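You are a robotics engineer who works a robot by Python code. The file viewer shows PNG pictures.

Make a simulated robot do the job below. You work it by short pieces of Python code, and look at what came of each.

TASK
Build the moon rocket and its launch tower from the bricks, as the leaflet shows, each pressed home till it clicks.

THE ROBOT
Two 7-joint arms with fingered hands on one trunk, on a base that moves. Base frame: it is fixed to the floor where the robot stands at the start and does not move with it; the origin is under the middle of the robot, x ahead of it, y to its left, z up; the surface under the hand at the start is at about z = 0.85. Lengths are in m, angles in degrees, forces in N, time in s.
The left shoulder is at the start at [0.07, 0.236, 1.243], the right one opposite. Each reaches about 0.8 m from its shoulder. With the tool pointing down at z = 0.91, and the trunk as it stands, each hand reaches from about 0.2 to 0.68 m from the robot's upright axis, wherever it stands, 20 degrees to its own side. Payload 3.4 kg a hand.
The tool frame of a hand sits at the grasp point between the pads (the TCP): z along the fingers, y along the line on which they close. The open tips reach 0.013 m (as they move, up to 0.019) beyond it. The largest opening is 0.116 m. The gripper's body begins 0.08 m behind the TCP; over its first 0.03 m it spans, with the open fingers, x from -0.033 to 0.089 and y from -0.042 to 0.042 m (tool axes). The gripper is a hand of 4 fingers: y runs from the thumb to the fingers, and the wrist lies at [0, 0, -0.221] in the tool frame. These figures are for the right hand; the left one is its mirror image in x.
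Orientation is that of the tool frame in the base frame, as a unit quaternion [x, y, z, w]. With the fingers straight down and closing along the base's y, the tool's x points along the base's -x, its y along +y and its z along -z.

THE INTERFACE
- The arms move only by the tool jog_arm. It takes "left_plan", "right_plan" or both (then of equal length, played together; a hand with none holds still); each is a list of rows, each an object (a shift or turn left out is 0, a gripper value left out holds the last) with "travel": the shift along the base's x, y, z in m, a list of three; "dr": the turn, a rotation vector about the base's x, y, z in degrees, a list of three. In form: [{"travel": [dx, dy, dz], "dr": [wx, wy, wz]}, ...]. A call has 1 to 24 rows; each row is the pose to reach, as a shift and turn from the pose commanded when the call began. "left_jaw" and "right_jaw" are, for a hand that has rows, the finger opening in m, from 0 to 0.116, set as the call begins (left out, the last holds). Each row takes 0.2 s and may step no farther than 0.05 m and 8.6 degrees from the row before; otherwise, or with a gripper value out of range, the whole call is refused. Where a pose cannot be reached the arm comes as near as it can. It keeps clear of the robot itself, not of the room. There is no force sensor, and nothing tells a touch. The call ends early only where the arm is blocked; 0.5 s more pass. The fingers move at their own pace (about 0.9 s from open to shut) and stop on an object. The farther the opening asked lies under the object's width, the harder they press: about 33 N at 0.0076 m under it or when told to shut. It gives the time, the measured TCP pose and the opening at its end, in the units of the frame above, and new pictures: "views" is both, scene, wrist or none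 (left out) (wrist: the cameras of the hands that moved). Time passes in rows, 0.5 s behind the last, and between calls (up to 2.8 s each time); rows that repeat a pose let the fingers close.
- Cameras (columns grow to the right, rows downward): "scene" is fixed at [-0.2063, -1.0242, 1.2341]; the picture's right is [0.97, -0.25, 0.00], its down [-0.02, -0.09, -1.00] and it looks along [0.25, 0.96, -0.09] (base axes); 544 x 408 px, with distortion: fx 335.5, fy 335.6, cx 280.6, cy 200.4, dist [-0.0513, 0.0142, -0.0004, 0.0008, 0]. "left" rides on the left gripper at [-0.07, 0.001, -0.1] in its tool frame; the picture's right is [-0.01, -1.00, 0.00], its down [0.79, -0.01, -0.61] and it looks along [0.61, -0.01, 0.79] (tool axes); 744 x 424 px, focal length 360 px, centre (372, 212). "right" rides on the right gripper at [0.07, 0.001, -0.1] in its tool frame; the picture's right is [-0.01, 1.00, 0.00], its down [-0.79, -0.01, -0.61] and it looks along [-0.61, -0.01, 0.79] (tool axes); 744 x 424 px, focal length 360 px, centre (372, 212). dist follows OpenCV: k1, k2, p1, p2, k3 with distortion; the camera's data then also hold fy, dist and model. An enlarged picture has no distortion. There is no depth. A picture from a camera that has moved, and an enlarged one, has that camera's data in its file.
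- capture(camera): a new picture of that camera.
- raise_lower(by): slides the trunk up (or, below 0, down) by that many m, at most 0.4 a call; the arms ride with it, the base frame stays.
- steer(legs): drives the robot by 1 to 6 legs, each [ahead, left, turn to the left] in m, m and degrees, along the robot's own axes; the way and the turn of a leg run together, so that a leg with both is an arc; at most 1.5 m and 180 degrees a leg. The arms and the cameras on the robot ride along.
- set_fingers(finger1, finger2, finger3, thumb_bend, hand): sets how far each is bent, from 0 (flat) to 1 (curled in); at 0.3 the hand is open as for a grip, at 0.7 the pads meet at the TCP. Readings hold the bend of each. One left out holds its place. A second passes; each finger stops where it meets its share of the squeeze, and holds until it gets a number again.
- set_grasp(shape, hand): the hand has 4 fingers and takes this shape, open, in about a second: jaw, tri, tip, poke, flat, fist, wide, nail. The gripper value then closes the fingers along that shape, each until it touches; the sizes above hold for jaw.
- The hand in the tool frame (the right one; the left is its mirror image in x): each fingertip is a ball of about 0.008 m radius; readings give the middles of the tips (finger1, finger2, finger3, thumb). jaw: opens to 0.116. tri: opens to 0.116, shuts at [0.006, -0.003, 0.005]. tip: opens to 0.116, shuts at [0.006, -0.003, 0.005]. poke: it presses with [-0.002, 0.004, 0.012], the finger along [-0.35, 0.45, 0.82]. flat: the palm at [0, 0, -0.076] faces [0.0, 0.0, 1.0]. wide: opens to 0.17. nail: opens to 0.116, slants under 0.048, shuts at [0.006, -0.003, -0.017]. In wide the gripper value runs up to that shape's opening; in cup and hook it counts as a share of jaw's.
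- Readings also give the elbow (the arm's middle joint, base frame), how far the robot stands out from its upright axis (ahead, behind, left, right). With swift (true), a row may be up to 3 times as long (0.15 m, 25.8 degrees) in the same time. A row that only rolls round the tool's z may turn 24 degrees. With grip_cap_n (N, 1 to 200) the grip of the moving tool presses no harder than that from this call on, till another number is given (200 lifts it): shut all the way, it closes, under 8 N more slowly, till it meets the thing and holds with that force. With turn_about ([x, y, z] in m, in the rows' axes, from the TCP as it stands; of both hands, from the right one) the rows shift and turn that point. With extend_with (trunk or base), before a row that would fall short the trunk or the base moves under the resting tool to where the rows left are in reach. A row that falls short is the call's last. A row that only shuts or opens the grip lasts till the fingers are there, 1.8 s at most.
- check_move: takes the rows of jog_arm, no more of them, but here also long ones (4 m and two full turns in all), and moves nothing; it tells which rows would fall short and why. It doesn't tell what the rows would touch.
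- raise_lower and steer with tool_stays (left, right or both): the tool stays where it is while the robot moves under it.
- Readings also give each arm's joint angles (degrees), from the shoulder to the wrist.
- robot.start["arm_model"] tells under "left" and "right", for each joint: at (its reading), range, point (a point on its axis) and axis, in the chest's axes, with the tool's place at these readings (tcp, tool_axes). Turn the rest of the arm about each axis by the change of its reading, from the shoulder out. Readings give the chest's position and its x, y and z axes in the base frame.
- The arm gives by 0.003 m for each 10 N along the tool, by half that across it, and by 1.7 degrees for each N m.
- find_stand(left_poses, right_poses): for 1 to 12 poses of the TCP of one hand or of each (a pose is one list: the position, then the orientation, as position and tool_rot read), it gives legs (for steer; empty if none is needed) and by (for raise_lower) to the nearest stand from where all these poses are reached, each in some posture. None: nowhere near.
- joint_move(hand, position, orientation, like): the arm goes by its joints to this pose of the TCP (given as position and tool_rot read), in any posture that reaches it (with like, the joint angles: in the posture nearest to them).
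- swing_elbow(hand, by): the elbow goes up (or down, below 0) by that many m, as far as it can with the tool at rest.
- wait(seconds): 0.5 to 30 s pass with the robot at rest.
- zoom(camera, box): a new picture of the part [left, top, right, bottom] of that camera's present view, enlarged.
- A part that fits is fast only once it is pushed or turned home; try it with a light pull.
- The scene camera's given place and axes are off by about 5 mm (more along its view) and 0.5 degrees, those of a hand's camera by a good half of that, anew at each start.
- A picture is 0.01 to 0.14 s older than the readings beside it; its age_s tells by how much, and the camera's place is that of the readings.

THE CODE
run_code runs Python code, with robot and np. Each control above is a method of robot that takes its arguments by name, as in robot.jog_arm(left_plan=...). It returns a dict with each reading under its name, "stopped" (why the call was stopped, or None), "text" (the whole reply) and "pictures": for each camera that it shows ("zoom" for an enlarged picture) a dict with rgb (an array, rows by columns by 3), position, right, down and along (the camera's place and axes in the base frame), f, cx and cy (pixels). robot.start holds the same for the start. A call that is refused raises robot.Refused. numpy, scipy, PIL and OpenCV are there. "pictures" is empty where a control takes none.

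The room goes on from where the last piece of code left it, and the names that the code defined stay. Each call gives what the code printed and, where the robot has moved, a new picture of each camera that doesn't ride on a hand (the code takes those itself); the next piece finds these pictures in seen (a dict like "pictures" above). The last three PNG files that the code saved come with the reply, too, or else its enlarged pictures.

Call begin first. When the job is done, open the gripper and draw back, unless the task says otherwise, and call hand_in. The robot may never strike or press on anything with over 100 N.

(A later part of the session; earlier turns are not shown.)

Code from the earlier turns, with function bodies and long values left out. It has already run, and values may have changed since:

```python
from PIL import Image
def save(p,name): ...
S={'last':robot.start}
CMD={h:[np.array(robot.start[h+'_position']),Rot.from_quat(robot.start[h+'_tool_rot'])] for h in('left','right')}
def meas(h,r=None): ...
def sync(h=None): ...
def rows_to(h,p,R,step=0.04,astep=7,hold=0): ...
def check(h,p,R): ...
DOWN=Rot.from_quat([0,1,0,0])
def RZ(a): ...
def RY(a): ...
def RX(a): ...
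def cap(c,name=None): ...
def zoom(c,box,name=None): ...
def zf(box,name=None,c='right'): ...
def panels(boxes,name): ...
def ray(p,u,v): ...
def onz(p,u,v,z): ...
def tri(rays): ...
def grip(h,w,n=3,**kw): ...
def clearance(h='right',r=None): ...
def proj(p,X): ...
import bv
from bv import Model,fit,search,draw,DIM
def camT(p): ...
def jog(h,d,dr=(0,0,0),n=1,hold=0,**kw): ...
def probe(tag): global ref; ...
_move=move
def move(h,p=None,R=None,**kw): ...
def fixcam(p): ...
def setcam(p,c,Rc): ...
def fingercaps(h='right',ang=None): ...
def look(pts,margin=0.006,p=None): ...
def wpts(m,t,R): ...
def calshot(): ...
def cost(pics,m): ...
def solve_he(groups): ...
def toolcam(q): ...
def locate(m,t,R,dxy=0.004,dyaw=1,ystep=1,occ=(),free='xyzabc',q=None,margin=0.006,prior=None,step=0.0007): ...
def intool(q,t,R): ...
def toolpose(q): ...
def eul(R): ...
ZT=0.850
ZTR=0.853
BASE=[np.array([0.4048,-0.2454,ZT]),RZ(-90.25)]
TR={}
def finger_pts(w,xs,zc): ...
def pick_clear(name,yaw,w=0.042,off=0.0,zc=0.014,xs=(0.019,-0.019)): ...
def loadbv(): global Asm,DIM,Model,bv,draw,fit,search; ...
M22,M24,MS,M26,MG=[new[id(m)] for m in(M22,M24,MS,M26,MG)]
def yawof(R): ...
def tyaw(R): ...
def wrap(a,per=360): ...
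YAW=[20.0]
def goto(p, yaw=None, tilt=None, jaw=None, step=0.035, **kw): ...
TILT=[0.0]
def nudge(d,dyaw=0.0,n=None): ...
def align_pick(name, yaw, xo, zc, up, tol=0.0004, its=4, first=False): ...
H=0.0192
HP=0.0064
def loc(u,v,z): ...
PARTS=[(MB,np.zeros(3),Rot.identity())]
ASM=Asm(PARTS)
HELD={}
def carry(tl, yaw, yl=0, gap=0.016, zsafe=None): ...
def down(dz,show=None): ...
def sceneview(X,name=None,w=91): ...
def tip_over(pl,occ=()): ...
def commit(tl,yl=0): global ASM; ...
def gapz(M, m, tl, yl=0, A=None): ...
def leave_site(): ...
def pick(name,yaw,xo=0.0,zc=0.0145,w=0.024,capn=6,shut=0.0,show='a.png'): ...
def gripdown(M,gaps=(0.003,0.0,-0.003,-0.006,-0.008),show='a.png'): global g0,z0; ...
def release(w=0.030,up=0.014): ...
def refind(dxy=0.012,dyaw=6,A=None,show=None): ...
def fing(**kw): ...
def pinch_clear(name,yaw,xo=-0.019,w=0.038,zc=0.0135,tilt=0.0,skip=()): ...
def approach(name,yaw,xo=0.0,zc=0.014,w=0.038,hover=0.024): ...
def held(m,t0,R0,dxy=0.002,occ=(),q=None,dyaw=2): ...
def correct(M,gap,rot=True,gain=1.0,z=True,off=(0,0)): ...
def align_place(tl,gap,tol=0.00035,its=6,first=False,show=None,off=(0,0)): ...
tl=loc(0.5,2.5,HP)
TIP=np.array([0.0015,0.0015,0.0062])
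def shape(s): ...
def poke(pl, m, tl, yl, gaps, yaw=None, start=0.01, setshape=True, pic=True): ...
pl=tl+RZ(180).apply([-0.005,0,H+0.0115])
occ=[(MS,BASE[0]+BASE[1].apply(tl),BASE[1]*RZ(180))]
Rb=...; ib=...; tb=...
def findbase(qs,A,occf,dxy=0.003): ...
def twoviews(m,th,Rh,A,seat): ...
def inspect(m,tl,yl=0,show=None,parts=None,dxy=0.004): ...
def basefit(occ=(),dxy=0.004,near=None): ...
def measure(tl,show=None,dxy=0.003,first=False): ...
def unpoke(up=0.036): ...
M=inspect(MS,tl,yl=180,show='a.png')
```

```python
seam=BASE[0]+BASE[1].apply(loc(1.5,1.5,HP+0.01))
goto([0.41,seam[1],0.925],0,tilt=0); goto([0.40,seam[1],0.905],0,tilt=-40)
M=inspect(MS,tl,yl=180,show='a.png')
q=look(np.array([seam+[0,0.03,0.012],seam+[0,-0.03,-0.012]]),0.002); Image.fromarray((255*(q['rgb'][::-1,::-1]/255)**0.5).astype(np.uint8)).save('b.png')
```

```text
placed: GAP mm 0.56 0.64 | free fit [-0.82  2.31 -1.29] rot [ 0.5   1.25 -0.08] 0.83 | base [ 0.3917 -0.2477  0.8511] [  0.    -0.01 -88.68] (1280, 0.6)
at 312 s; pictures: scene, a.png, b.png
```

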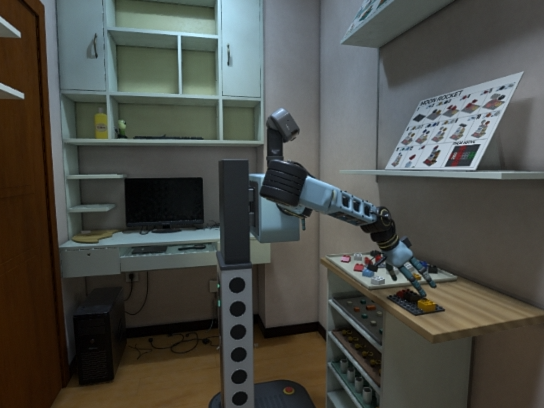

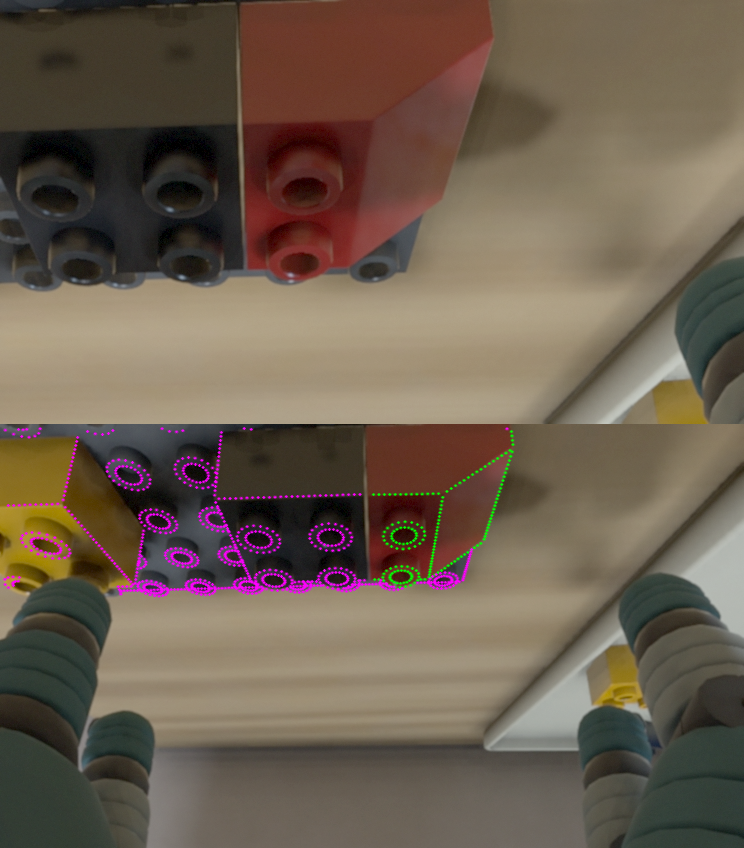

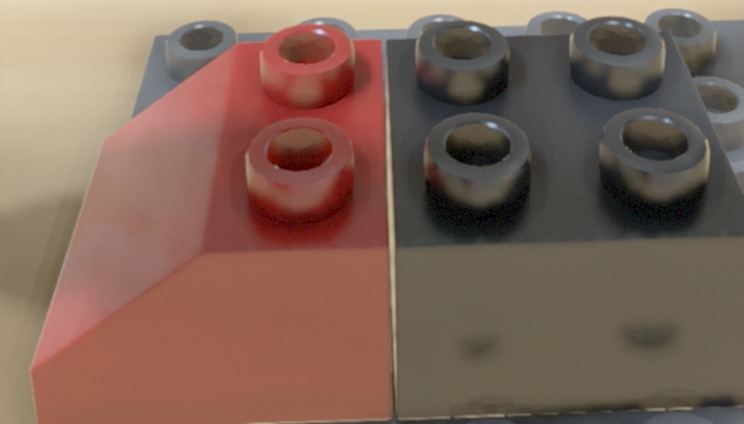

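```python
commit(tl,180)
goto([0.40,seam[1],0.93],0,tilt=-20); goto([0.392,-0.15,0.925],-88,tilt=-40); goto([0.392,-0.15,0.905])
foot=BASE[0]+BASE[1].apply(loc(-0.5,2.5,HP))
def closeup(X,w=0.03,h=0.012,name='b.png',g=0.55):
    p=fixcam(cap('right')); q=look(np.array([X+w*p['right']+h*p['down'],X-w*p['right']-h*p['down']]),0.0,p)
    im=(255*(q['rgb'][::-1,::-1]/255)**g).astype(np.uint8)
    if name: Image.fromarray(im).save(name)
    return im
closeup(foot); tb,Rb,ib,q=basefit(); print(tb,eul(Rb),ib); draw(q,[(ASM,tb,Rb)],'a.png');
```

```text
time_s: 315.4
left_position: [0.3097, 0.5877, 0.9389]
left_tool_rot: [0.002, 1.0, 0.002, -0.002]
left_grip_width: 0.116
left_shape: jaw
left_bend: [0.3, 0.3, 0.3, 0.27]
left_fingertips: [[-0.019, 0.0664, 0.0043], [0.0186, 0.066, 0.0039], [0.0197, -0.0657, 0.0052], [-0.0193, -0.0662, 0.0051]]
left_joint angles: [-45.5, 58.3, 62.2, 140.5, -95.4, 114.3, -66.9]
left_elbow: [0.0427, 0.6696, 1.0444]
right_position: [0.401, -0.1893, 0.9316]
right_tool_rot: [0.306, 0.931, -0.093, 0.175]
right_grip_width: 0.1156
right_shape: jaw
right_bend: [0.3, 0.3, 0.3, 0.29]
right_fingertips: [[0.019, 0.0656, 0.0038], [-0.0192, 0.0654, 0.0049], [-0.0198, -0.0651, 0.0047], [0.0187, -0.0658, 0.0055]]
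right_joint angles: [58.8, 100.1, -60.2, 143.8, 69.3, -86.0, -6.9]
right_elbow: [0.106, -0.3202, 1.1586]
right hand out of reach, approached as far as the arm can: row 6 (row 6: joint 4 at its end (1 is at the shoulder); short by 0.004 m and 3.0 degrees)
right joints allow a turn about the tool's z of: [180.0, -160.0]
trunk travel left (down, up): [-0.642, 0.298]
robot x, y, heading: [0.0514, 0.1883, -0.1]
stands out: [0.42, 0.263, 0.551, 0.578]
chest position: [0.0509, 0.1886, 1.135]
chest axes: [[1.0, -0.0015, -0.0007], [0.0015, 1.0, 0.0], [0.0007, 0.0, 1.0]]
Traceback (most recent call last):
  File "code62", line 2, in <module>
    goto([0.40,seam[1],0.93],0,tilt=-20); goto([0.392,-0.15,0.925],-88,tilt=-40); goto([0.392,-0.15,0.905])
                                          ~~~~^^^^^^^^^^^^^^^^^^^^^^^^^^^^^^^^^^
  File "code32", line 23, in goto
    r=move('right',p0+(np.array(p)-p0)*i/n,RZ(y0+(yaw-y0)*i/n)*RY(t0+(tilt-t0)*i/n)*DOWN,jaw=jaw,step=step,verbose=False,hold=1 if i==n else 0,**kw)
  File "code20", line 3, in move
    kw.setdefault('resync',False); return _move(h,p,R,**kw)
                                          ~~~~~^^^^^^^^^^^^
  File "code11", line 20, in move
    if np.linalg.norm(pm-pt)>0.02: print(r['text']); sync(h); raise RuntimeError('fell short')
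                                                              ^^^^^^^^^^^^^^^^^^^^^^^^^^^^^^^^
RuntimeError: fell short
at 315 s; pictures: scene
```

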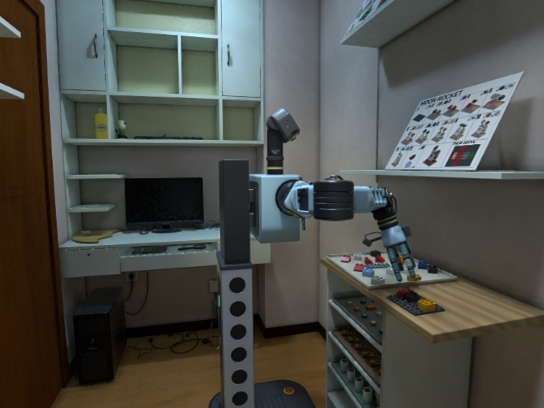

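```python
_m0=_move
def move(h,p=None,R=None,**kw):
    kw.setdefault('resync',False); r=_m0(h,p,R,**kw)
    if 'out of reach' in r['text']:
        print([l for l in r['text'].split('\n') if 'out of reach' in l]); sync(h); raise RuntimeError('out of reach')
    return r
move('right',[0.40,-0.22,0.93],RZ(-45)*DOWN,verbose=False); YAW[0]=-45; TILT[0]=0
src=open('bv.py').read()
old=src[src.index('def grads'):src.index('def samp')]
src=src.replace(old,'''GAM=[1.0]
def grads(p,sig):
    G=p.setdefault('G',{}); key=(sig,GAM[0])
    if key not in G:
        I=p['rgb'].astype(np.float32)
        if GAM[0]==0: I=np.log(I+14); N=1.0
        else:
            I=(I+2)**GAM[0]; N=GAM[0]*(cv2.GaussianBlur(I.mean(2),(0,0),12)[...,None]**(1/GAM[0])+14)**GAM[0]*0.8
        if sig>0: I=cv2.GaussianBlur(I,(0,0),sig)
        G[key]=((cv2.Sobel(I,cv2.CV_32F,1,0)/8/N).astype(np.float32),(cv2.Sobel(I,cv2.CV_32F,0,1)/8/N).astype(np.float32))
    return G[key]
''').replace('lip=0.0072','lip=0.007')
open('bv.py','w').write(src); loadbv()
VIEWS=[]
for i,yaw,tilt in [(3,-88,8),(3,-30,0),(1,0,0),(2,0,0),(2,-60,0)]:
    m,t_,R_=PARTS[i]; X=BASE[0]+BASE[1].apply(t_)
    goto([X[0],X[1],0.905],yaw,tilt,jaw=0.10); goto([X[0],X[1],0.895])
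    A=Asm([p_ for j,p_ in enumerate(PARTS) if j!=i]); q,q2=twoviews(m,X,BASE[1]*R_,A,X); VIEWS.append((i,A,q,q2))
goto([X[0],X[1],0.915])
def testviews():
    for i,A,q,q2 in VIEWS:
        m,t_,R_=PARTS[i]; tb,Rb,ib=findbase([q2,q],A,lambda tb,Rb:[(m,tb+Rb.apply(t_),Rb*R_)])
        th,Rh,ih=fit(q,m,tb+Rb.apply(t_),Rb*R_,rngs=(.001,.0008,.0005,.0003),occ=[(A,tb,Rb)])
        t3,_,i3=fit(q,m,tb+Rb.apply(t_),Rb*R_,free='z',rngs=(.0008,.0005,.0003),occ=[(A,tb,Rb)])
        print('  ',i,((Rb.inv().apply(th-tb)-t_)*1000).round(2),(Rb.inv()*Rh*R_.inv()).as_rotvec(degrees=True).round(2),ih['inl'],ib['inl'],'z only',round((Rb.inv().apply(t3-tb)-t_)[2]*1000,2))
for g in (0,1.0,2.2):
    bv.GAM[0]=g; print('gamma',g); testviews()
```

```text
gamma 0
   3 [0.12 0.13 0.73] [ 0.23 -1.77  0.02] 0.94 0.81 z only 0.19
   3 [0.11 0.16 0.3 ] [ 0.23 -0.35  0.  ] 0.81 0.71 z only 0.48
   1 [-0.07  0.5  -0.57] [0.11 0.14 0.2 ] 0.86 0.8 z only 0.15
   2 [-0.29  0.27 -0.04] [0.4  0.29 0.1 ] 0.91 0.81 z only 0.19
   2 [ 0.19  0.03 -0.15] [-0.06 -0.35  0.06] 0.93 0.86 z only 0.03
gamma 1.0
   3 [0.25 0.1  0.55] [ 0.19 -2.01  0.01] 0.85 0.77 z only 0.23
   3 [0.05 0.13 0.19] [ 0.02 -0.08  0.05] 0.81 0.69 z only 0.41
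   1 [-0.03  0.4  -0.44] [0.08 0.07 0.18] 0.83 0.78 z only 0.14
   2 [-0.04  0.12  0.35] [ 0.74 -0.31 -0.1 ] 0.92 0.78 z only 0.3
   2 [ 0.27  0.06 -0.22] [ 0.11 -0.47  0.07] 0.93 0.82 z only 0.04
gamma 2.2
   3 [ 0.38 -0.01  0.09] [-0.11 -1.78 -0.07] 0.83 0.7 z only 0.1
   3 [ 0.08  0.16 -0.07] [-0.06 -0.13  0.09] 0.79 0.61 z only 0.21
   1 [ 0.03  0.2  -0.18] [ 0.02 -0.04  0.18] 0.81 0.73 z only 0.13
   2 [0.01 0.16 0.2 ] [ 0.58 -0.38 -0.05] 0.92 0.71 z only 0.27
   2 [ 0.39  0.12 -0.4 ] [ 0.2  -0.61  0.06] 0.87 0.72 z only -0.02
at 331 s; pictures: scene, 816_zoom.png, 820_zoom.png, 821_zoom.png
```

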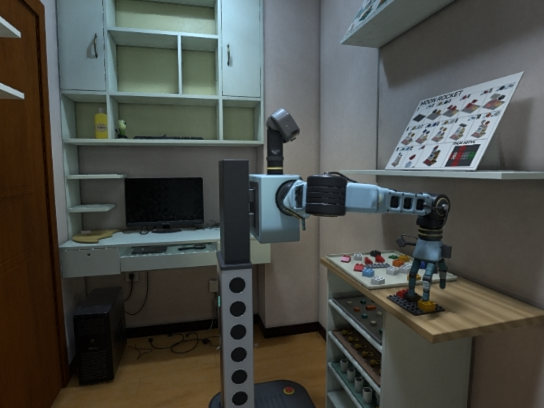

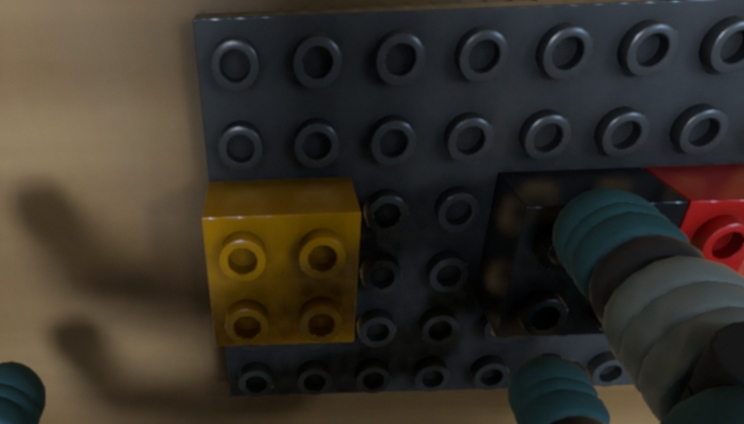

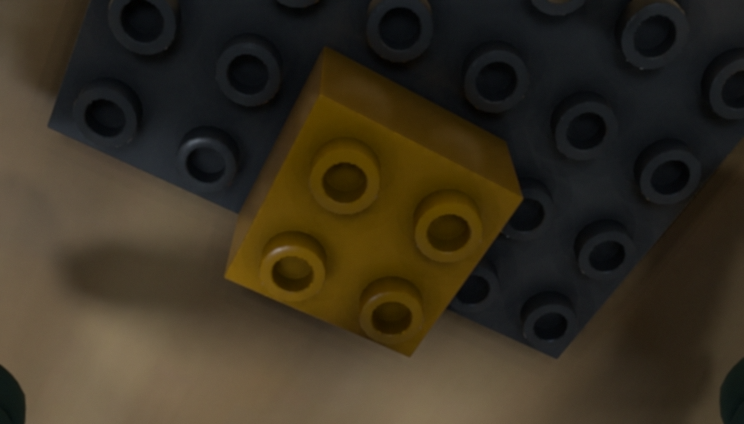

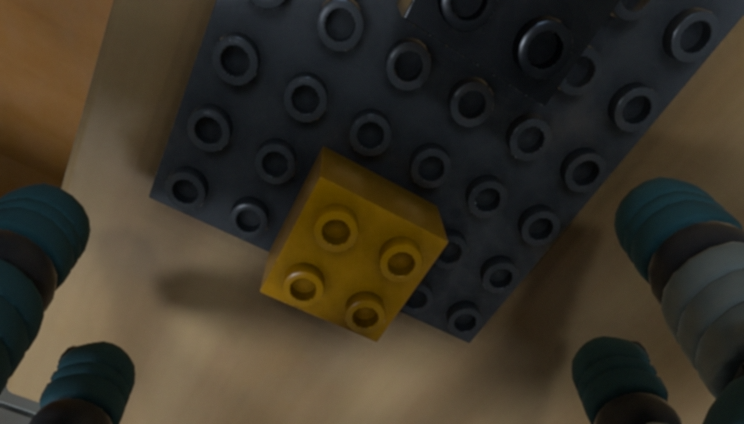

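```python
bv.GAM[0]=1.8
import inspect as _insp
def findbase(qs,A,occf,dxy=0.003):
    best=None
    for dx,dy,st in ((dxy,1,0.0007),(0.010,5,0.001)):
        tb,Rb=BASE; occ=occf(tb,Rb)
        tb,Rb,s=search(qs[0],A,tb,Rb,dxy=dx,dyaw=dy,ystep=1,occ=occ,step=st); occ=occf(tb,Rb)
        tb,Rb,ib=fit(qs,A,tb,Rb,free='xyzc',rngs=(.0015,.001,.001),occ=occ)
        tb,Rb,ib=fit(qs,A,tb,Rb,rngs=(.001,.0008,.0005,.0003),occ=occf(tb,Rb),prior=[1,1,1,.001,.001,1]); ib['s']=s
        if best is None or ib['inl']>best[2]['inl']: best=(tb,Rb,ib)
        if ib['inl']>0.55: break
    tb,Rb,ib=best
    if ib['inl']>0.42 and np.abs(eul(Rb)[:2]).max()<1.0: BASE[:]=[np.array([tb[0],tb[1],0.5*(tb[2]+ZT)]),RZ(yawof(Rb))]
    return best
def held(m,t0,R0,dxy=0.003,occ=(),q=None,dyaw=3):
    p=fixcam(cap('right')); tp,tR=toolpose(p); t=tp+tR.apply(t0); R=tR*R0
    q=look(wpts(m,t,R),0.008,p); best=None
    for dz in (0,-0.002,0.002):
        t2,R2,inf,q=locate(m,t+[0,0,dz],R,dxy=dxy,dyaw=dyaw,ystep=1,q=q,occ=occ,step=0.0005,prior=[1,1,1,.01,.01,1])
        if best is None or inf['inl']>best[2]['inl']: best=(t2,R2,inf)
        if inf['inl']>0.75: break
    t,R,inf=best
    a,b=intool(q,t,R); print(' held: tool mm',(a*1000).round(2),'rot',eul(RY(TILT[0])*DOWN*b),inf); return a,b,q,t,R
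def pinch(name,yaw,xo,zc=0.012,tilt=8,opn=0.565,shut=0.675,show='b.png'):
    m=TR[name][0]; print('clear',pinch_clear(name,yaw,xo,zc=zc,tilt=tilt))
    goto([0.44,-0.04,0.912],yaw,tilt); fing(finger1=0,thumb_bend=0,finger2=opn,finger3=opn)
    approach(name,yaw,xo=xo,zc=zc,w=None); nudge([0,0,-0.024],n=4)
    q,t,R=align_pick(name,YAW[0],xo,zc,0,its=3,tol=0.0005); a,b=intool(q,t,R)
    fing(finger2=0.62,finger3=0.62); fing(finger2=shut,finger3=shut); S['last']=robot.wait(seconds=0.6)
    nudge([0,0,0.012],n=4); a,b,q,t,R=held(m,a+[0,0,0.002],b); print(' lifted to',t,S['last']['right_fingertips'][1:3])
    if show: draw(q,[(m,t,R)],show)
    HELD.clear(); HELD.update(m=m,t=a,R=b,name=name)
    if t[2]>ZTR+0.006: TR.pop(name)
    else: raise RuntimeError('not lifted')
leave_site(); pinch('red2',-49,-0.0235)
```

```text
clear [(8.1, 'red3'), (2.1, 'blackA')]
{'finger1': 0, 'thumb_bend': 0, 'finger2': 0.565, 'finger3': 0.565} 0.166 [0.04, 0.56, 0.56, 0.09] [[0.0193, 0.0886, -0.0092], [-0.0191, 0.0293, 0.0056], [-0.0188, -0.0279, 0.0049], [0.0193, -0.0922, -0.0109]]
 pick red2 d mm [-2.19 -1.87  2.09] dyaw -0.23 {'n': 274, 'inl': 0.82, 'rms': 0.089, 's': 0.715}
 pick red2 d mm [-0.07 -0.22  0.23] dyaw 0.14 {'n': 274, 'inl': 0.81, 'rms': 0.083, 's': 0.749}
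 pick red2 d mm [ 0.84 -0.58 -0.21] dyaw -0.26 {'n': 270, 'inl': 0.82, 'rms': 0.092, 's': 0.744}
 pick red2 d mm [0.44 0.24 0.48] dyaw -0.07 {'n': 270, 'inl': 0.84, 'rms': 0.096, 's': 0.749}
{'finger2': 0.62, 'finger3': 0.62} 0.1683 [0.01, 0.61, 0.61, 0.09] [[0.0186, 0.0918, -0.0111], [-0.0188, 0.0218, 0.0054], [-0.018, -0.0227, 0.0049], [0.0193, -0.0922, -0.0109]]
{'finger2': 0.675, 'finger3': 0.675} 0.1684 [0.01, 0.62, 0.62, 0.09] [[0.0186, 0.0918, -0.0111], [-0.0194, 0.0176, 0.0063], [-0.0193, -0.0193, 0.0062], [0.0193, -0.0922, -0.0109]]
 held: tool mm [-25.5    0.3   17.26] rot [ 0.08  0.03 -0.05] {'n': 223, 'inl': 0.8, 'rms': 0.099, 's': 0.706}
 lifted to [0.5254 0.1496 0.8651] [[-0.0194, 0.0176, 0.0063], [-0.0189, -0.018, 0.0056]]
at 346 s; pictures: scene, b.png
```

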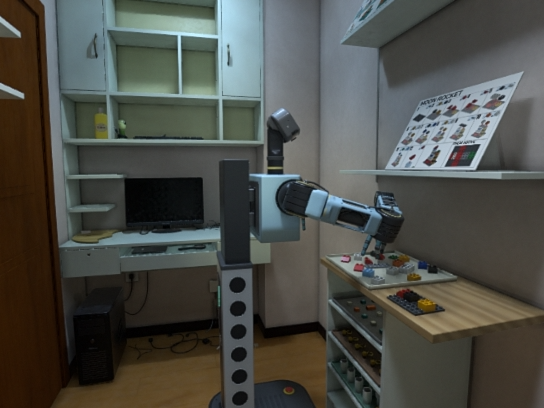

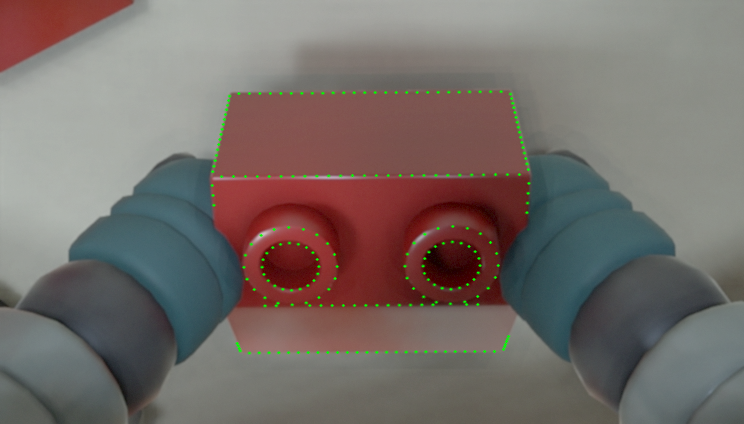

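```python
tl=loc(4.5,2.5,HP); carry(tl,-88,yl=0,gap=0.029)
M=align_place(tl,0.028,tol=0.0005,first=True,its=3); correct(M,0.0212,rot=False)
M=align_place(tl,0.021,tol=0.00025,show='a.png',its=7)
```

```text
hand yaw -88.5 [52.4, 104.2, -59.3, 117.1, 102.8, -79.0, 12.0]
 off mm [-0.79  0.19 28.02] rot [-0.03 -0.17 -0.01] | in hand [-24.7   0.4  16.5] | base [ 0.3901 -0.2478  0.8505] [ -0.   -0.  -88.7] | fit (219, 0.89) (2057, 0.7)
 off mm [-0.92 -0.21 27.74] rot [-0.05 -0.16 -0.01] | in hand [-24.7   0.4  16.6] | base [ 0.3903 -0.2478  0.8506] [ -0.   -0.  -88.7] | fit (218, 0.86) (2053, 0.69)
 off mm [ 0.14  0.25 28.43] rot [ 0.05 -0.09  0.  ] | in hand [-24.7   0.4  16.6] | base [ 0.3903 -0.2476  0.85  ] [  0.01  -0.   -88.64] | fit (222, 0.86) (2019, 0.7)
 off mm [-0.28  0.12 21.89] rot [-0.11 -0.13  0.  ] | in hand [-24.7   0.4  16.5] | base [ 0.3896 -0.2472  0.8501] [ -0.01  -0.   -88.61] | fit (220, 0.88) (2022, 0.72)
 off mm [-0.35 -0.14 21.21] rot [-0.13 -0.11 -0.  ] | in hand [-24.7   0.4  16.5] | base [ 0.3904 -0.2477  0.8506] [ -0.01  -0.   -88.66] | fit (226, 0.86) (2067, 0.72)
 off mm [-0.32 -0.14 21.2 ] rot [-0.12 -0.1   0.  ] | in hand [-24.7   0.4  16.5] | base [ 0.3904 -0.2478  0.8507] [ -0.01  -0.   -88.66] | fit (226, 0.86) (2068, 0.72)
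 off mm [-0.39 -0.25 20.73] rot [-0.12 -0.09  0.02] | in hand [-24.7   0.4  16.5] | base [ 0.3904 -0.2478  0.8506] [ -0.01  -0.   -88.66] | fit (225, 0.86) (2050, 0.72)
 off mm [ 0.56  0.07 20.43] rot [-0.1  -0.11  0.05] | in hand [-24.7   0.4  16.5] | base [ 0.3909 -0.2471  0.8513] [ -0.01  -0.   -88.63] | fit (232, 0.89) (2055, 0.73)
 off mm [ 0.53 -0.04 20.88] rot [-0.09 -0.1   0.06] | in hand [-24.8   0.4  16.6] | base [ 0.3908 -0.2472  0.8512] [ -0.    -0.   -88.63] | fit (231, 0.88) (2071, 0.72)
 off mm [ 0.47 -0.09 21.23] rot [-0.11 -0.04  0.04] | in hand [-24.8   0.4  16.6] | base [ 0.3898 -0.2479  0.8497] [ -0.01  -0.   -88.65] | fit (226, 0.87) (2071, 0.72)
at 359 s; pictures: scene, a.png
```

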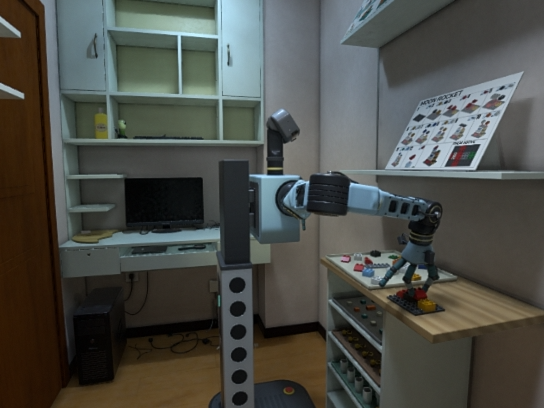

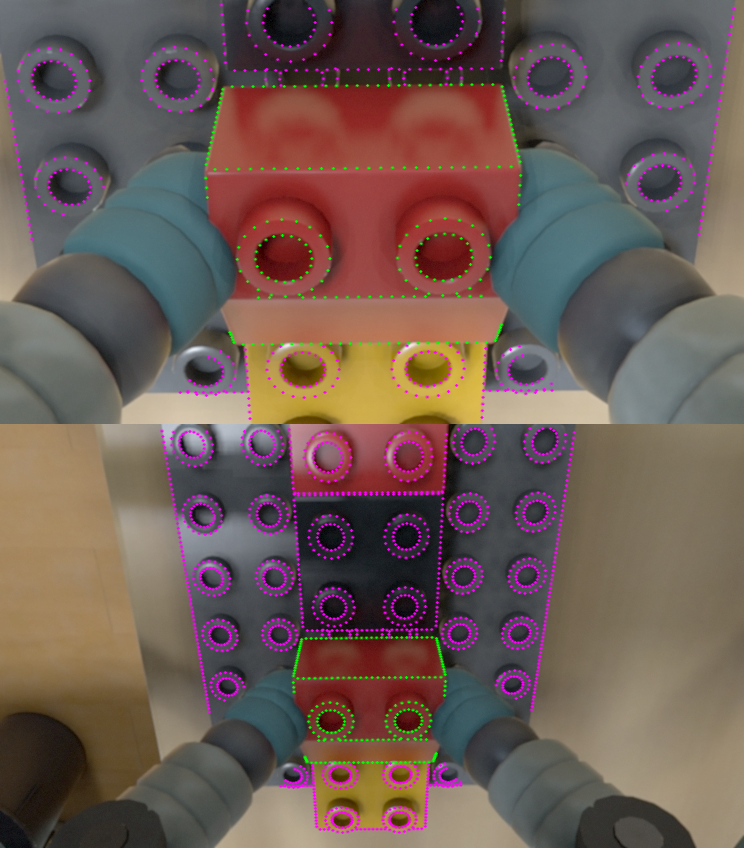

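```python
z0=CMD['right'][0][2]; g0=M['e'][2]
M=down(0.0035,'a.png')
if M['e'][2]<0.0186:
    M=down(0.005,'a.png')
```

```text
cmd gap mm 17.7 tips -0.0025 0.1684 off mm [ 0.41  0.57 18.23] rot [-0.05 -0.1   0.09] | in hand [-24.7   0.4  16.5] | base [ 0.3917 -0.2481  0.8497] [ -0.    -0.   -88.62] | fit (227, 0.87) (2063, 0.71)
cmd gap mm 12.7 tips -0.0025 0.1684 off mm [ 0.08  0.19 13.23] rot [-0.09 -0.03  0.05] | in hand [-24.8   0.4  16.6] | base [ 0.3918 -0.2473  0.8504] [ -0.01   0.01 -88.62] | fit (199, 0.87) (1949, 0.72)
at 361 s; pictures: scene, a.png
```

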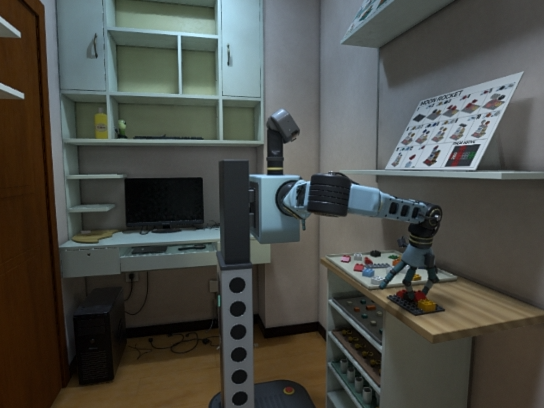

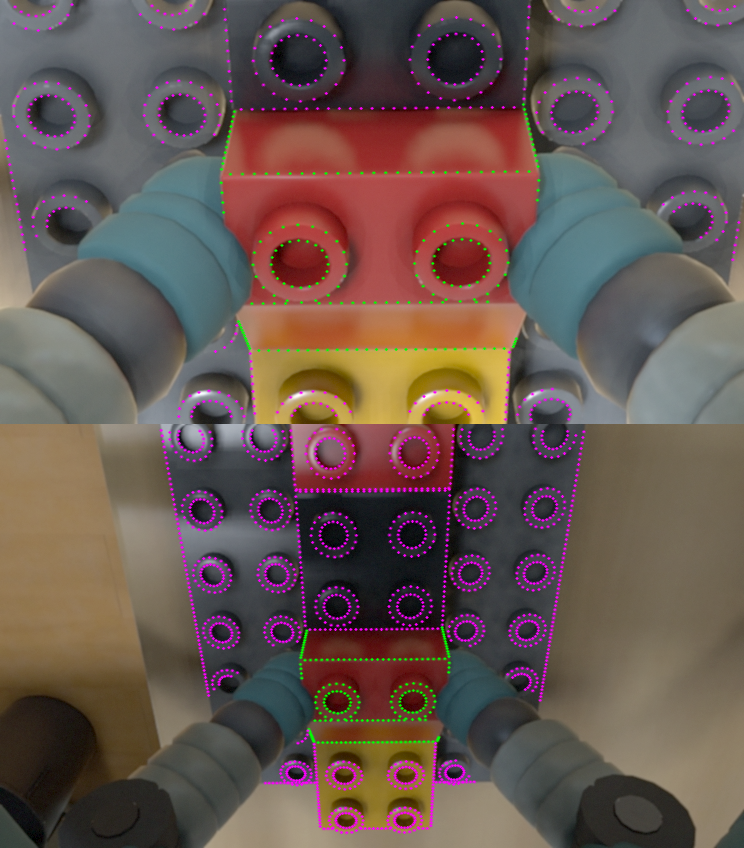

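```python
M=down(0.007); M=gripdown(M,gaps=(0.003,0.0,-0.003))
def unpinch(opn=0.55):
    g=g0+CMD['right'][0][2]-z0
    jog('right',[0,0,M['e'][2]-0.0008-g],n=3,hold=1)
    fing(finger2=0.60,finger3=0.60); nudge([0,0,0.002]); fing(finger2=opn,finger3=opn); nudge([0,0,0.016],n=4)
unpinch(); M=inspect(MS,tl,yl=0,show='a.png')
```

```text
cmd gap mm 5.7 tips -0.0025 0.1684 off mm [-0.15 -0.23  5.84] rot [-0.06 -0.07  0.06] | in hand [-24.8   0.4  16.6] | base [ 0.3899 -0.2475  0.8498] [ -0.01   0.   -88.68] | fit (184, 0.82) (1949, 0.72)
cmd gap mm 3.0 tips -0.0025 0.1684 off mm [-0.06 -0.01  3.88] rot [-0.1  -0.14  0.04] | in hand [-24.6   0.4  16.2] | base [ 0.3905 -0.247   0.85  ] [ -0.01  -0.01 -88.63] | fit (174, 0.76) (1899, 0.69)
cmd gap mm 0.0 tips -0.0025 0.1684 off mm [-0.22  0.34  2.59] rot [ 0.9  -0.17  0.56] | in hand [-24.7   0.6  16.3] | base [ 0.3904 -0.2472  0.8503] [ -0.    -0.01 -88.68] | fit (170, 0.73) (1903, 0.72)
cmd gap mm -3.0 tips -0.0025 0.1684 off mm [-0.14  0.39  2.1 ] rot [ 0.95 -0.31  0.58] | in hand [-24.7   0.6  15.7] | base [ 0.3918 -0.2472  0.851 ] [ -0.    -0.01 -88.77] | fit (192, 0.7) (1914, 0.71)
{'finger2': 0.6, 'finger3': 0.6} 0.1684 [0.01, 0.6, 0.61, 0.09] [[0.0186, 0.0918, -0.0111], [-0.0189, 0.0222, 0.0058], [-0.0186, -0.0211, 0.0056], [0.0193, -0.0922, -0.0109]]
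{'finger2': 0.55, 'finger3': 0.55} 0.1684 [0.01, 0.54, 0.55, 0.09] [[0.0186, 0.0918, -0.0111], [-0.0194, 0.0312, 0.0035], [-0.0185, -0.0296, 0.0054], [0.0193, -0.0922, -0.0109]]
 placed: GAP mm 3.07 0.7 | free fit [0.18 0.   2.95] rot [-0.17 -2.06  0.13] 0.89 | base [ 0.3914 -0.2464  0.8494] [ -0.01   0.   -88.6 ] (2164, 0.71)
at 370 s; pictures: scene, a.png
```

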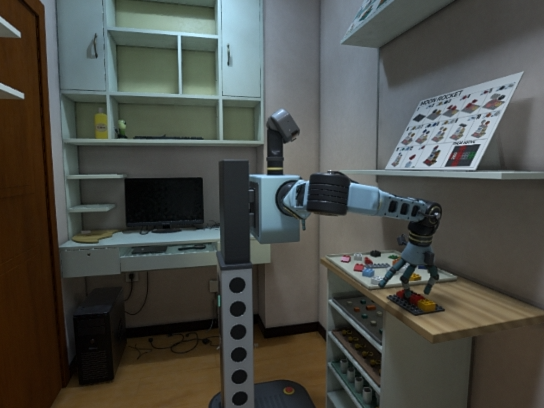

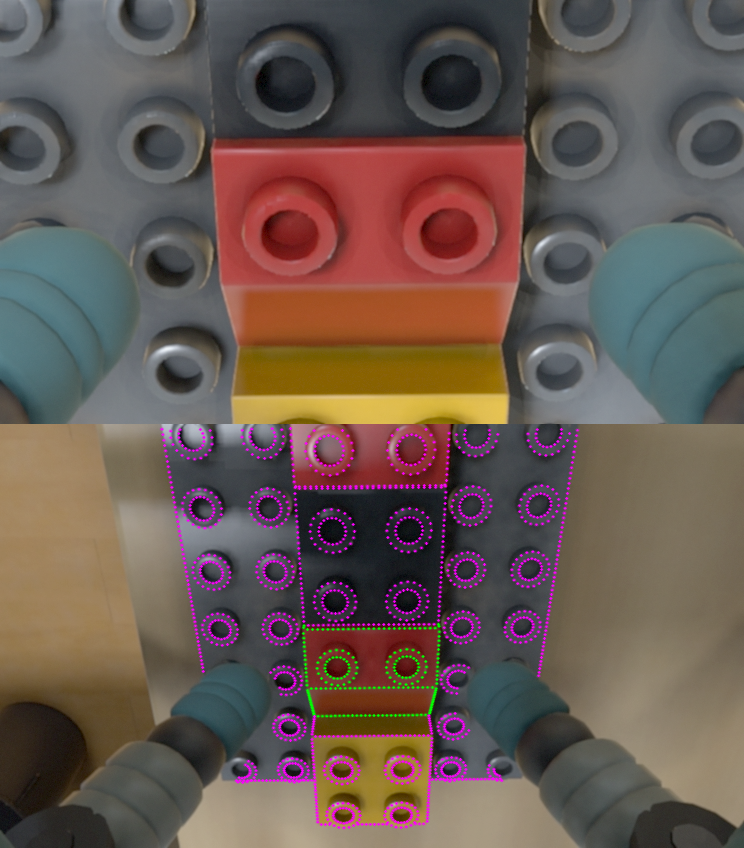

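```python
pl=tl+RZ(0).apply([-0.005,0,H+0.009])
e=poke(pl,MS,tl,0,(0.003,-0.001,-0.004,-0.007,-0.010),yaw=85,start=0.012)
jog('right',[0,0,0.014],n=7,hold=1); nudge([0,0,0.02]); shape('jaw'); M=inspect(MS,tl,yl=0,show='a.png')
```

```text
tip [-1.27  0.99 10.36] {'n': 1388, 'inl': 0.47, 'rms': 0.098, 's': 0.487}
 tip [-0.61  0.53  9.72] {'n': 1414, 'inl': 0.48, 'rms': 0.098, 's': 0.511}
 tip [ 0.21  0.19 10.22] {'n': 1469, 'inl': 0.49, 'rms': 0.097, 's': 0.522}
 cmd 3.0 [ 0.29 -0.28  3.39] [0.0009, 0.001, 0.0053] 0.49
 cmd -1.0 [ 0.45 -0.01  2.37] [0.0013, 0.0015, 0.0049] 0.5
 cmd -4.0 [0.06 0.22 0.05] [0.0023, 0.0005, 0.0057] 0.47
 cmd -7.0 [ 0.25  0.46 -0.41] [0.0012, 0.0017, 0.0057] 0.47
 cmd -10.0 [ 1.1   0.19 -0.18] [0.0012, 0.0017, 0.0057] 0.49
 placed: GAP mm -0.07 0.8 | free fit [-0.58  0.17 -0.65] rot [ 0.12  1.06 -0.01] 0.82 | base [ 0.3978 -0.2458  0.8515] [ -0.01  -0.01 -88.45] (2964, 0.62)
at 389 s; pictures: scene, c.png, a.png
```

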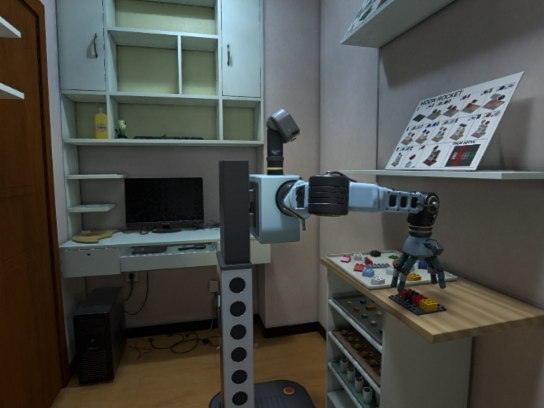

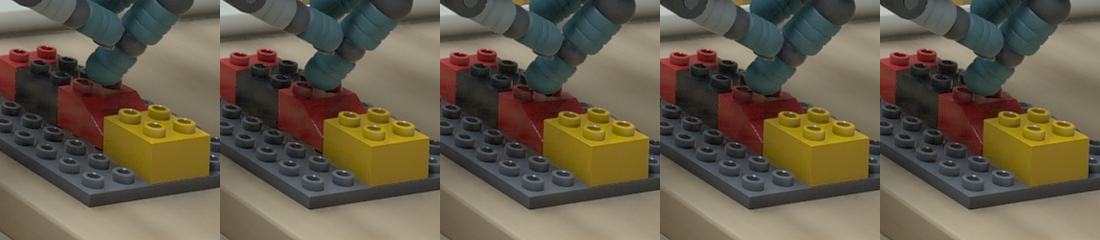

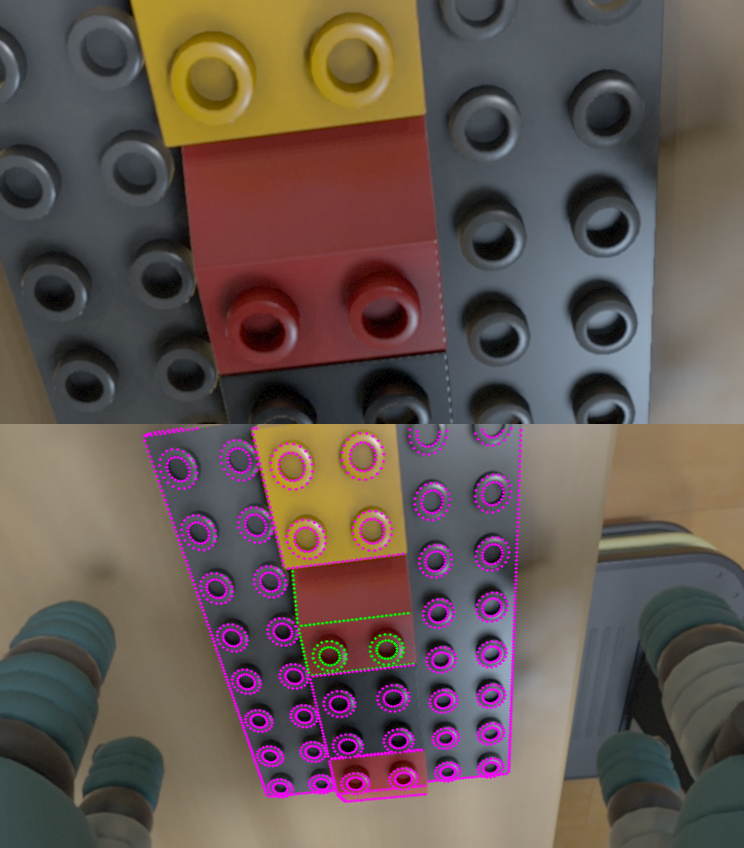

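```python
commit(tl,0)
def offline_ok(M): return np.linalg.norm(M['e'][:2])
leave_site(); pinch('red5',47,-0.016,tilt=2)
tl=loc(2.5,0.5,HP); carry(tl,0,yl=-90,gap=0.029)
M=align_place(tl,0.028,tol=0.0007,first=True,its=3,off=(0,-0.0015)); correct(M,0.0075,rot=False,off=(0,-0.0008))
M=align_place(tl,0.0065,tol=0.0005,show='a.png',its=4,off=(0,-0.0001))
```

```text
clear [(17.5, 'rim'), (16.2, 'lblue')]
{'finger1': 0, 'thumb_bend': 0, 'finger2': 0.565, 'finger3': 0.565} 0.1675 [0.02, 0.56, 0.56, 0.0] [[0.0191, 0.0911, -0.0111], [-0.0187, 0.0275, 0.0045], [-0.0195, -0.0282, 0.0048], [0.0187, -0.0919, -0.0107]]
 pick red5 d mm [-0.31 -1.52  1.82] dyaw -0.06 {'n': 244, 'inl': 0.85, 'rms': 0.077, 's': 0.756}
 pick red5 d mm [-0.59 -0.12  0.42] dyaw -0.08 {'n': 244, 'inl': 0.86, 'rms': 0.083, 's': 0.758}
 pick red5 d mm [-0.27 -0.03 -0.12] dyaw -0.12 {'n': 244, 'inl': 0.86, 'rms': 0.081, 's': 0.773}
 pick red5 d mm [ 0.58  0.49 -0.68] dyaw -0.03 {'n': 240, 'inl': 0.85, 'rms': 0.082, 's': 0.717}
 pick red5 d mm [-0.14  0.17  0.79] dyaw -0.08 {'n': 240, 'inl': 0.86, 'rms': 0.08, 's': 0.765}
 pick red5 d mm [ 0.08 -0.04  0.38] dyaw -0.08 {'n': 240, 'inl': 0.86, 'rms': 0.084, 's': 0.738}
{'finger2': 0.62, 'finger3': 0.62} 0.1674 [0.02, 0.61, 0.61, 0.0] [[0.0191, 0.0911, -0.0111], [-0.019, 0.0209, 0.0054], [-0.0189, -0.0215, 0.0054], [0.0187, -0.0919, -0.0107]]
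{'finger2': 0.675, 'finger3': 0.675} 0.1674 [0.02, 0.63, 0.63, 0.0] [[0.0191, 0.0911, -0.0111], [-0.0186, 0.0178, 0.0064], [-0.0188, -0.0183, 0.0066], [0.0187, -0.0919, -0.0107]]
 held: tool mm [-16.42   0.34  17.34] rot [  -0.01   -0.08 -179.97] {'n': 204, 'inl': 0.76, 'rms': 0.087, 's': 0.691}
 lifted to [0.3873 0.0702 0.8656] [[-0.0186, 0.0178, 0.0064], [-0.0188, -0.0183, 0.0066]]
hand yaw 1.5 [63.8, 108.8, -71.4, 129.4, 92.9, -81.6, -69.7]
 off mm [-0.36  0.38 28.57] rot [ 0.22 -0.1  -0.21] | in hand [-16.1   0.2  17.2] | base [ 0.3971 -0.2459  0.8498] [ -0.     0.   -88.37] | fit (202, 0.85) (1964, 0.78)
 off mm [ 0.46 -1.41 28.08] rot [ 0.23 -0.08 -0.15] | in hand [-16.    0.3  17.2] | base [ 0.3984 -0.2469  0.8498] [ -0.     0.01 -88.51] | fit (198, 0.87) (1825, 0.77)
 off mm [-0.21 -1.13  8.14] rot [ 0.24 -0.21 -0.21] | in hand [-16.    0.3  17. ] | base [ 0.396  -0.2464  0.8503] [ -0.01  -0.   -88.42] | fit (210, 0.84) (1920, 0.79)
 off mm [-0.06 -0.25  5.93] rot [ 0.27 -0.07 -0.15] | in hand [-16.    0.3  17.1] | base [ 0.3968 -0.247   0.8509] [ -0.     0.01 -88.57] | fit (207, 0.84) (1773, 0.79)
at 416 s; pictures: scene, b.png, a.png
```

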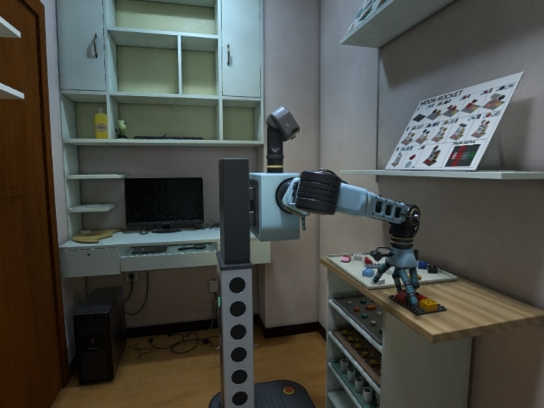

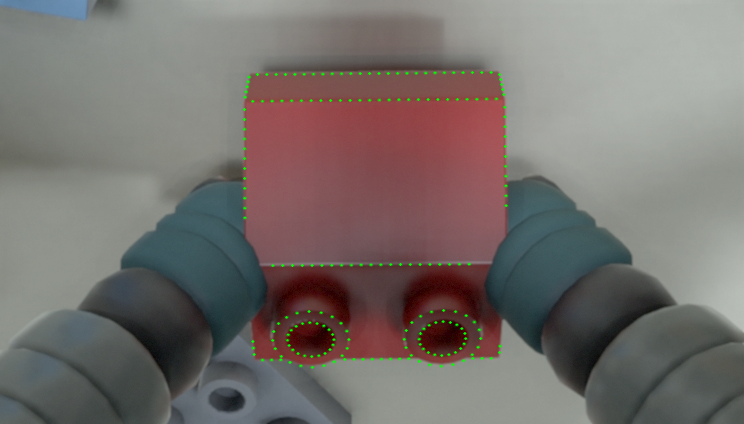

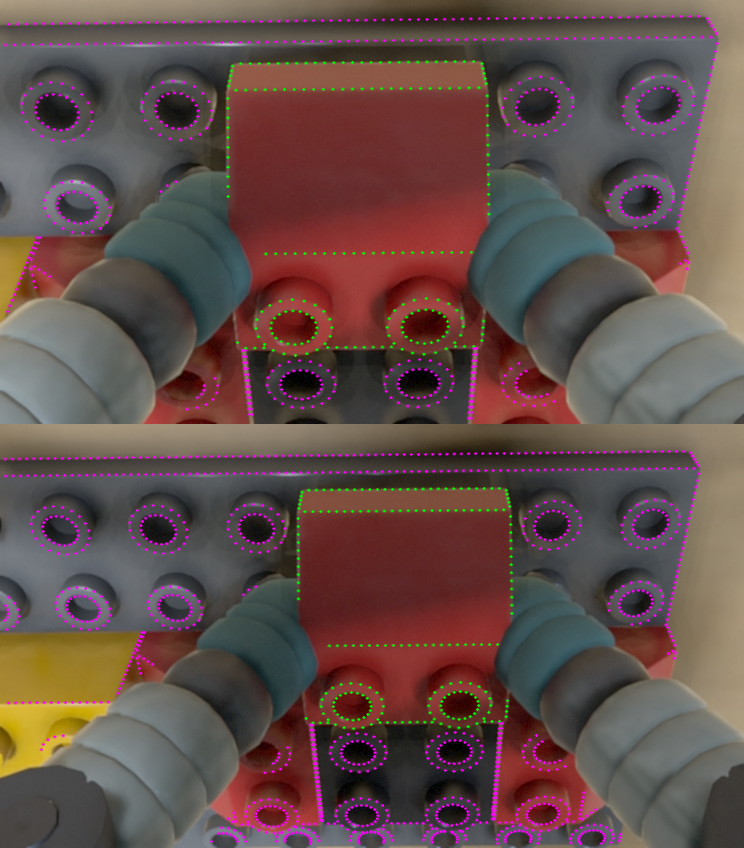

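```python
M=gripdown(M,gaps=(0.003,0.0,-0.003),show=None); unpinch(); M=inspect(MS,tl,yl=-90,show='b.png')
if M['gap']<0.0052 and np.linalg.norm(M['e'][:2])<0.0012:
    pl=tl+RZ(-90).apply([-0.005,0,H+0.009])
    e=poke(pl,MS,tl,-90,(0.003,-0.001,-0.004,-0.007,-0.010),yaw=0,start=0.012)
    jog('right',[0,0,0.014],n=7,hold=1); nudge([0,0,0.02]); shape('jaw'); M=inspect(MS,tl,yl=-90,show='a.png')
```

```text
cmd gap mm 3.0 tips -0.0022 0.1674 off mm [0.01 0.02 3.6 ] rot [ 0.32 -0.07 -0.15] | in hand [-16.    0.3  17. ] | base [ 0.3974 -0.2464  0.849 ] [  0.     0.01 -88.58] | fit (199, 0.8) (1949, 0.76)
cmd gap mm 0.0 tips -0.0022 0.1674 off mm [ 0.06 -0.21  3.67] rot [ 0.3  -0.11 -0.18] | in hand [-15.7   0.3  16. ] | base [ 0.3975 -0.2463  0.8488] [ -0.     0.01 -88.45] | fit (204, 0.82) (1873, 0.77)
cmd gap mm -3.0 tips -0.0024 0.1674 off mm [-0.03  0.    3.15] rot [ 0.46 -0.15 -0.21] | in hand [-15.8  -0.   15.4] | base [ 0.3981 -0.2482  0.8495] [  0.01   0.   -88.41] | fit (207, 0.77) (1789, 0.76)
{'finger2': 0.6, 'finger3': 0.6} 0.1674 [0.02, 0.59, 0.59, 0.0] [[0.0191, 0.0911, -0.0111], [-0.0182, 0.0235, 0.0052], [-0.0188, -0.0246, 0.0048], [0.0187, -0.0919, -0.0107]]
{'finger2': 0.55, 'finger3': 0.55} 0.1674 [0.02, 0.55, 0.55, 0.0] [[0.0191, 0.0911, -0.0111], [-0.019, 0.0302, 0.0049], [-0.0184, -0.0298, 0.0048], [0.0187, -0.0919, -0.0107]]
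 placed: GAP mm 3.26 0.93 | free fit [-0.07 -0.36  3.57] rot [-0.59  0.17  0.11] 0.91 | base [ 0.3963 -0.2468  0.8502] [ -0.     0.01 -88.44] (1981, 0.79)
 tip [ 0.77  1.05 11.15] {'n': 1273, 'inl': 0.7, 'rms': 0.091, 's': 0.588}
 tip [ 0.29  0.14 10.71] {'n': 1310, 'inl': 0.65, 'rms': 0.095, 's': 0.648}
 cmd 3.0 [-0.19 -0.5   3.71] [0.0008, 0.0007, 0.0063] 0.49
 cmd -1.0 [ 0.23 -0.89  2.4 ] [0.0006, 0.0017, 0.0059] 0.48
 cmd -4.0 [-0.21 -0.8   0.28] [0.0005, 0.0018, 0.0063] 0.48
 cmd -7.0 [-0.17 -1.33 -0.24] [0.0008, 0.0004, 0.0052] 0.49
 cmd -10.0 [-0.36 -1.23 -0.36] [0.0008, 0.0004, 0.0052] 0.5
 placed: GAP mm 0.04 0.84 | free fit [0.12 0.32 0.01] rot [ 1.47 -0.48 -0.27] 0.96 | base [ 0.3981 -0.253   0.8511] [  0.     0.   -87.94] (2155, 0.74)
at 436 s; pictures: scene, b.png, c.png, a.png
```

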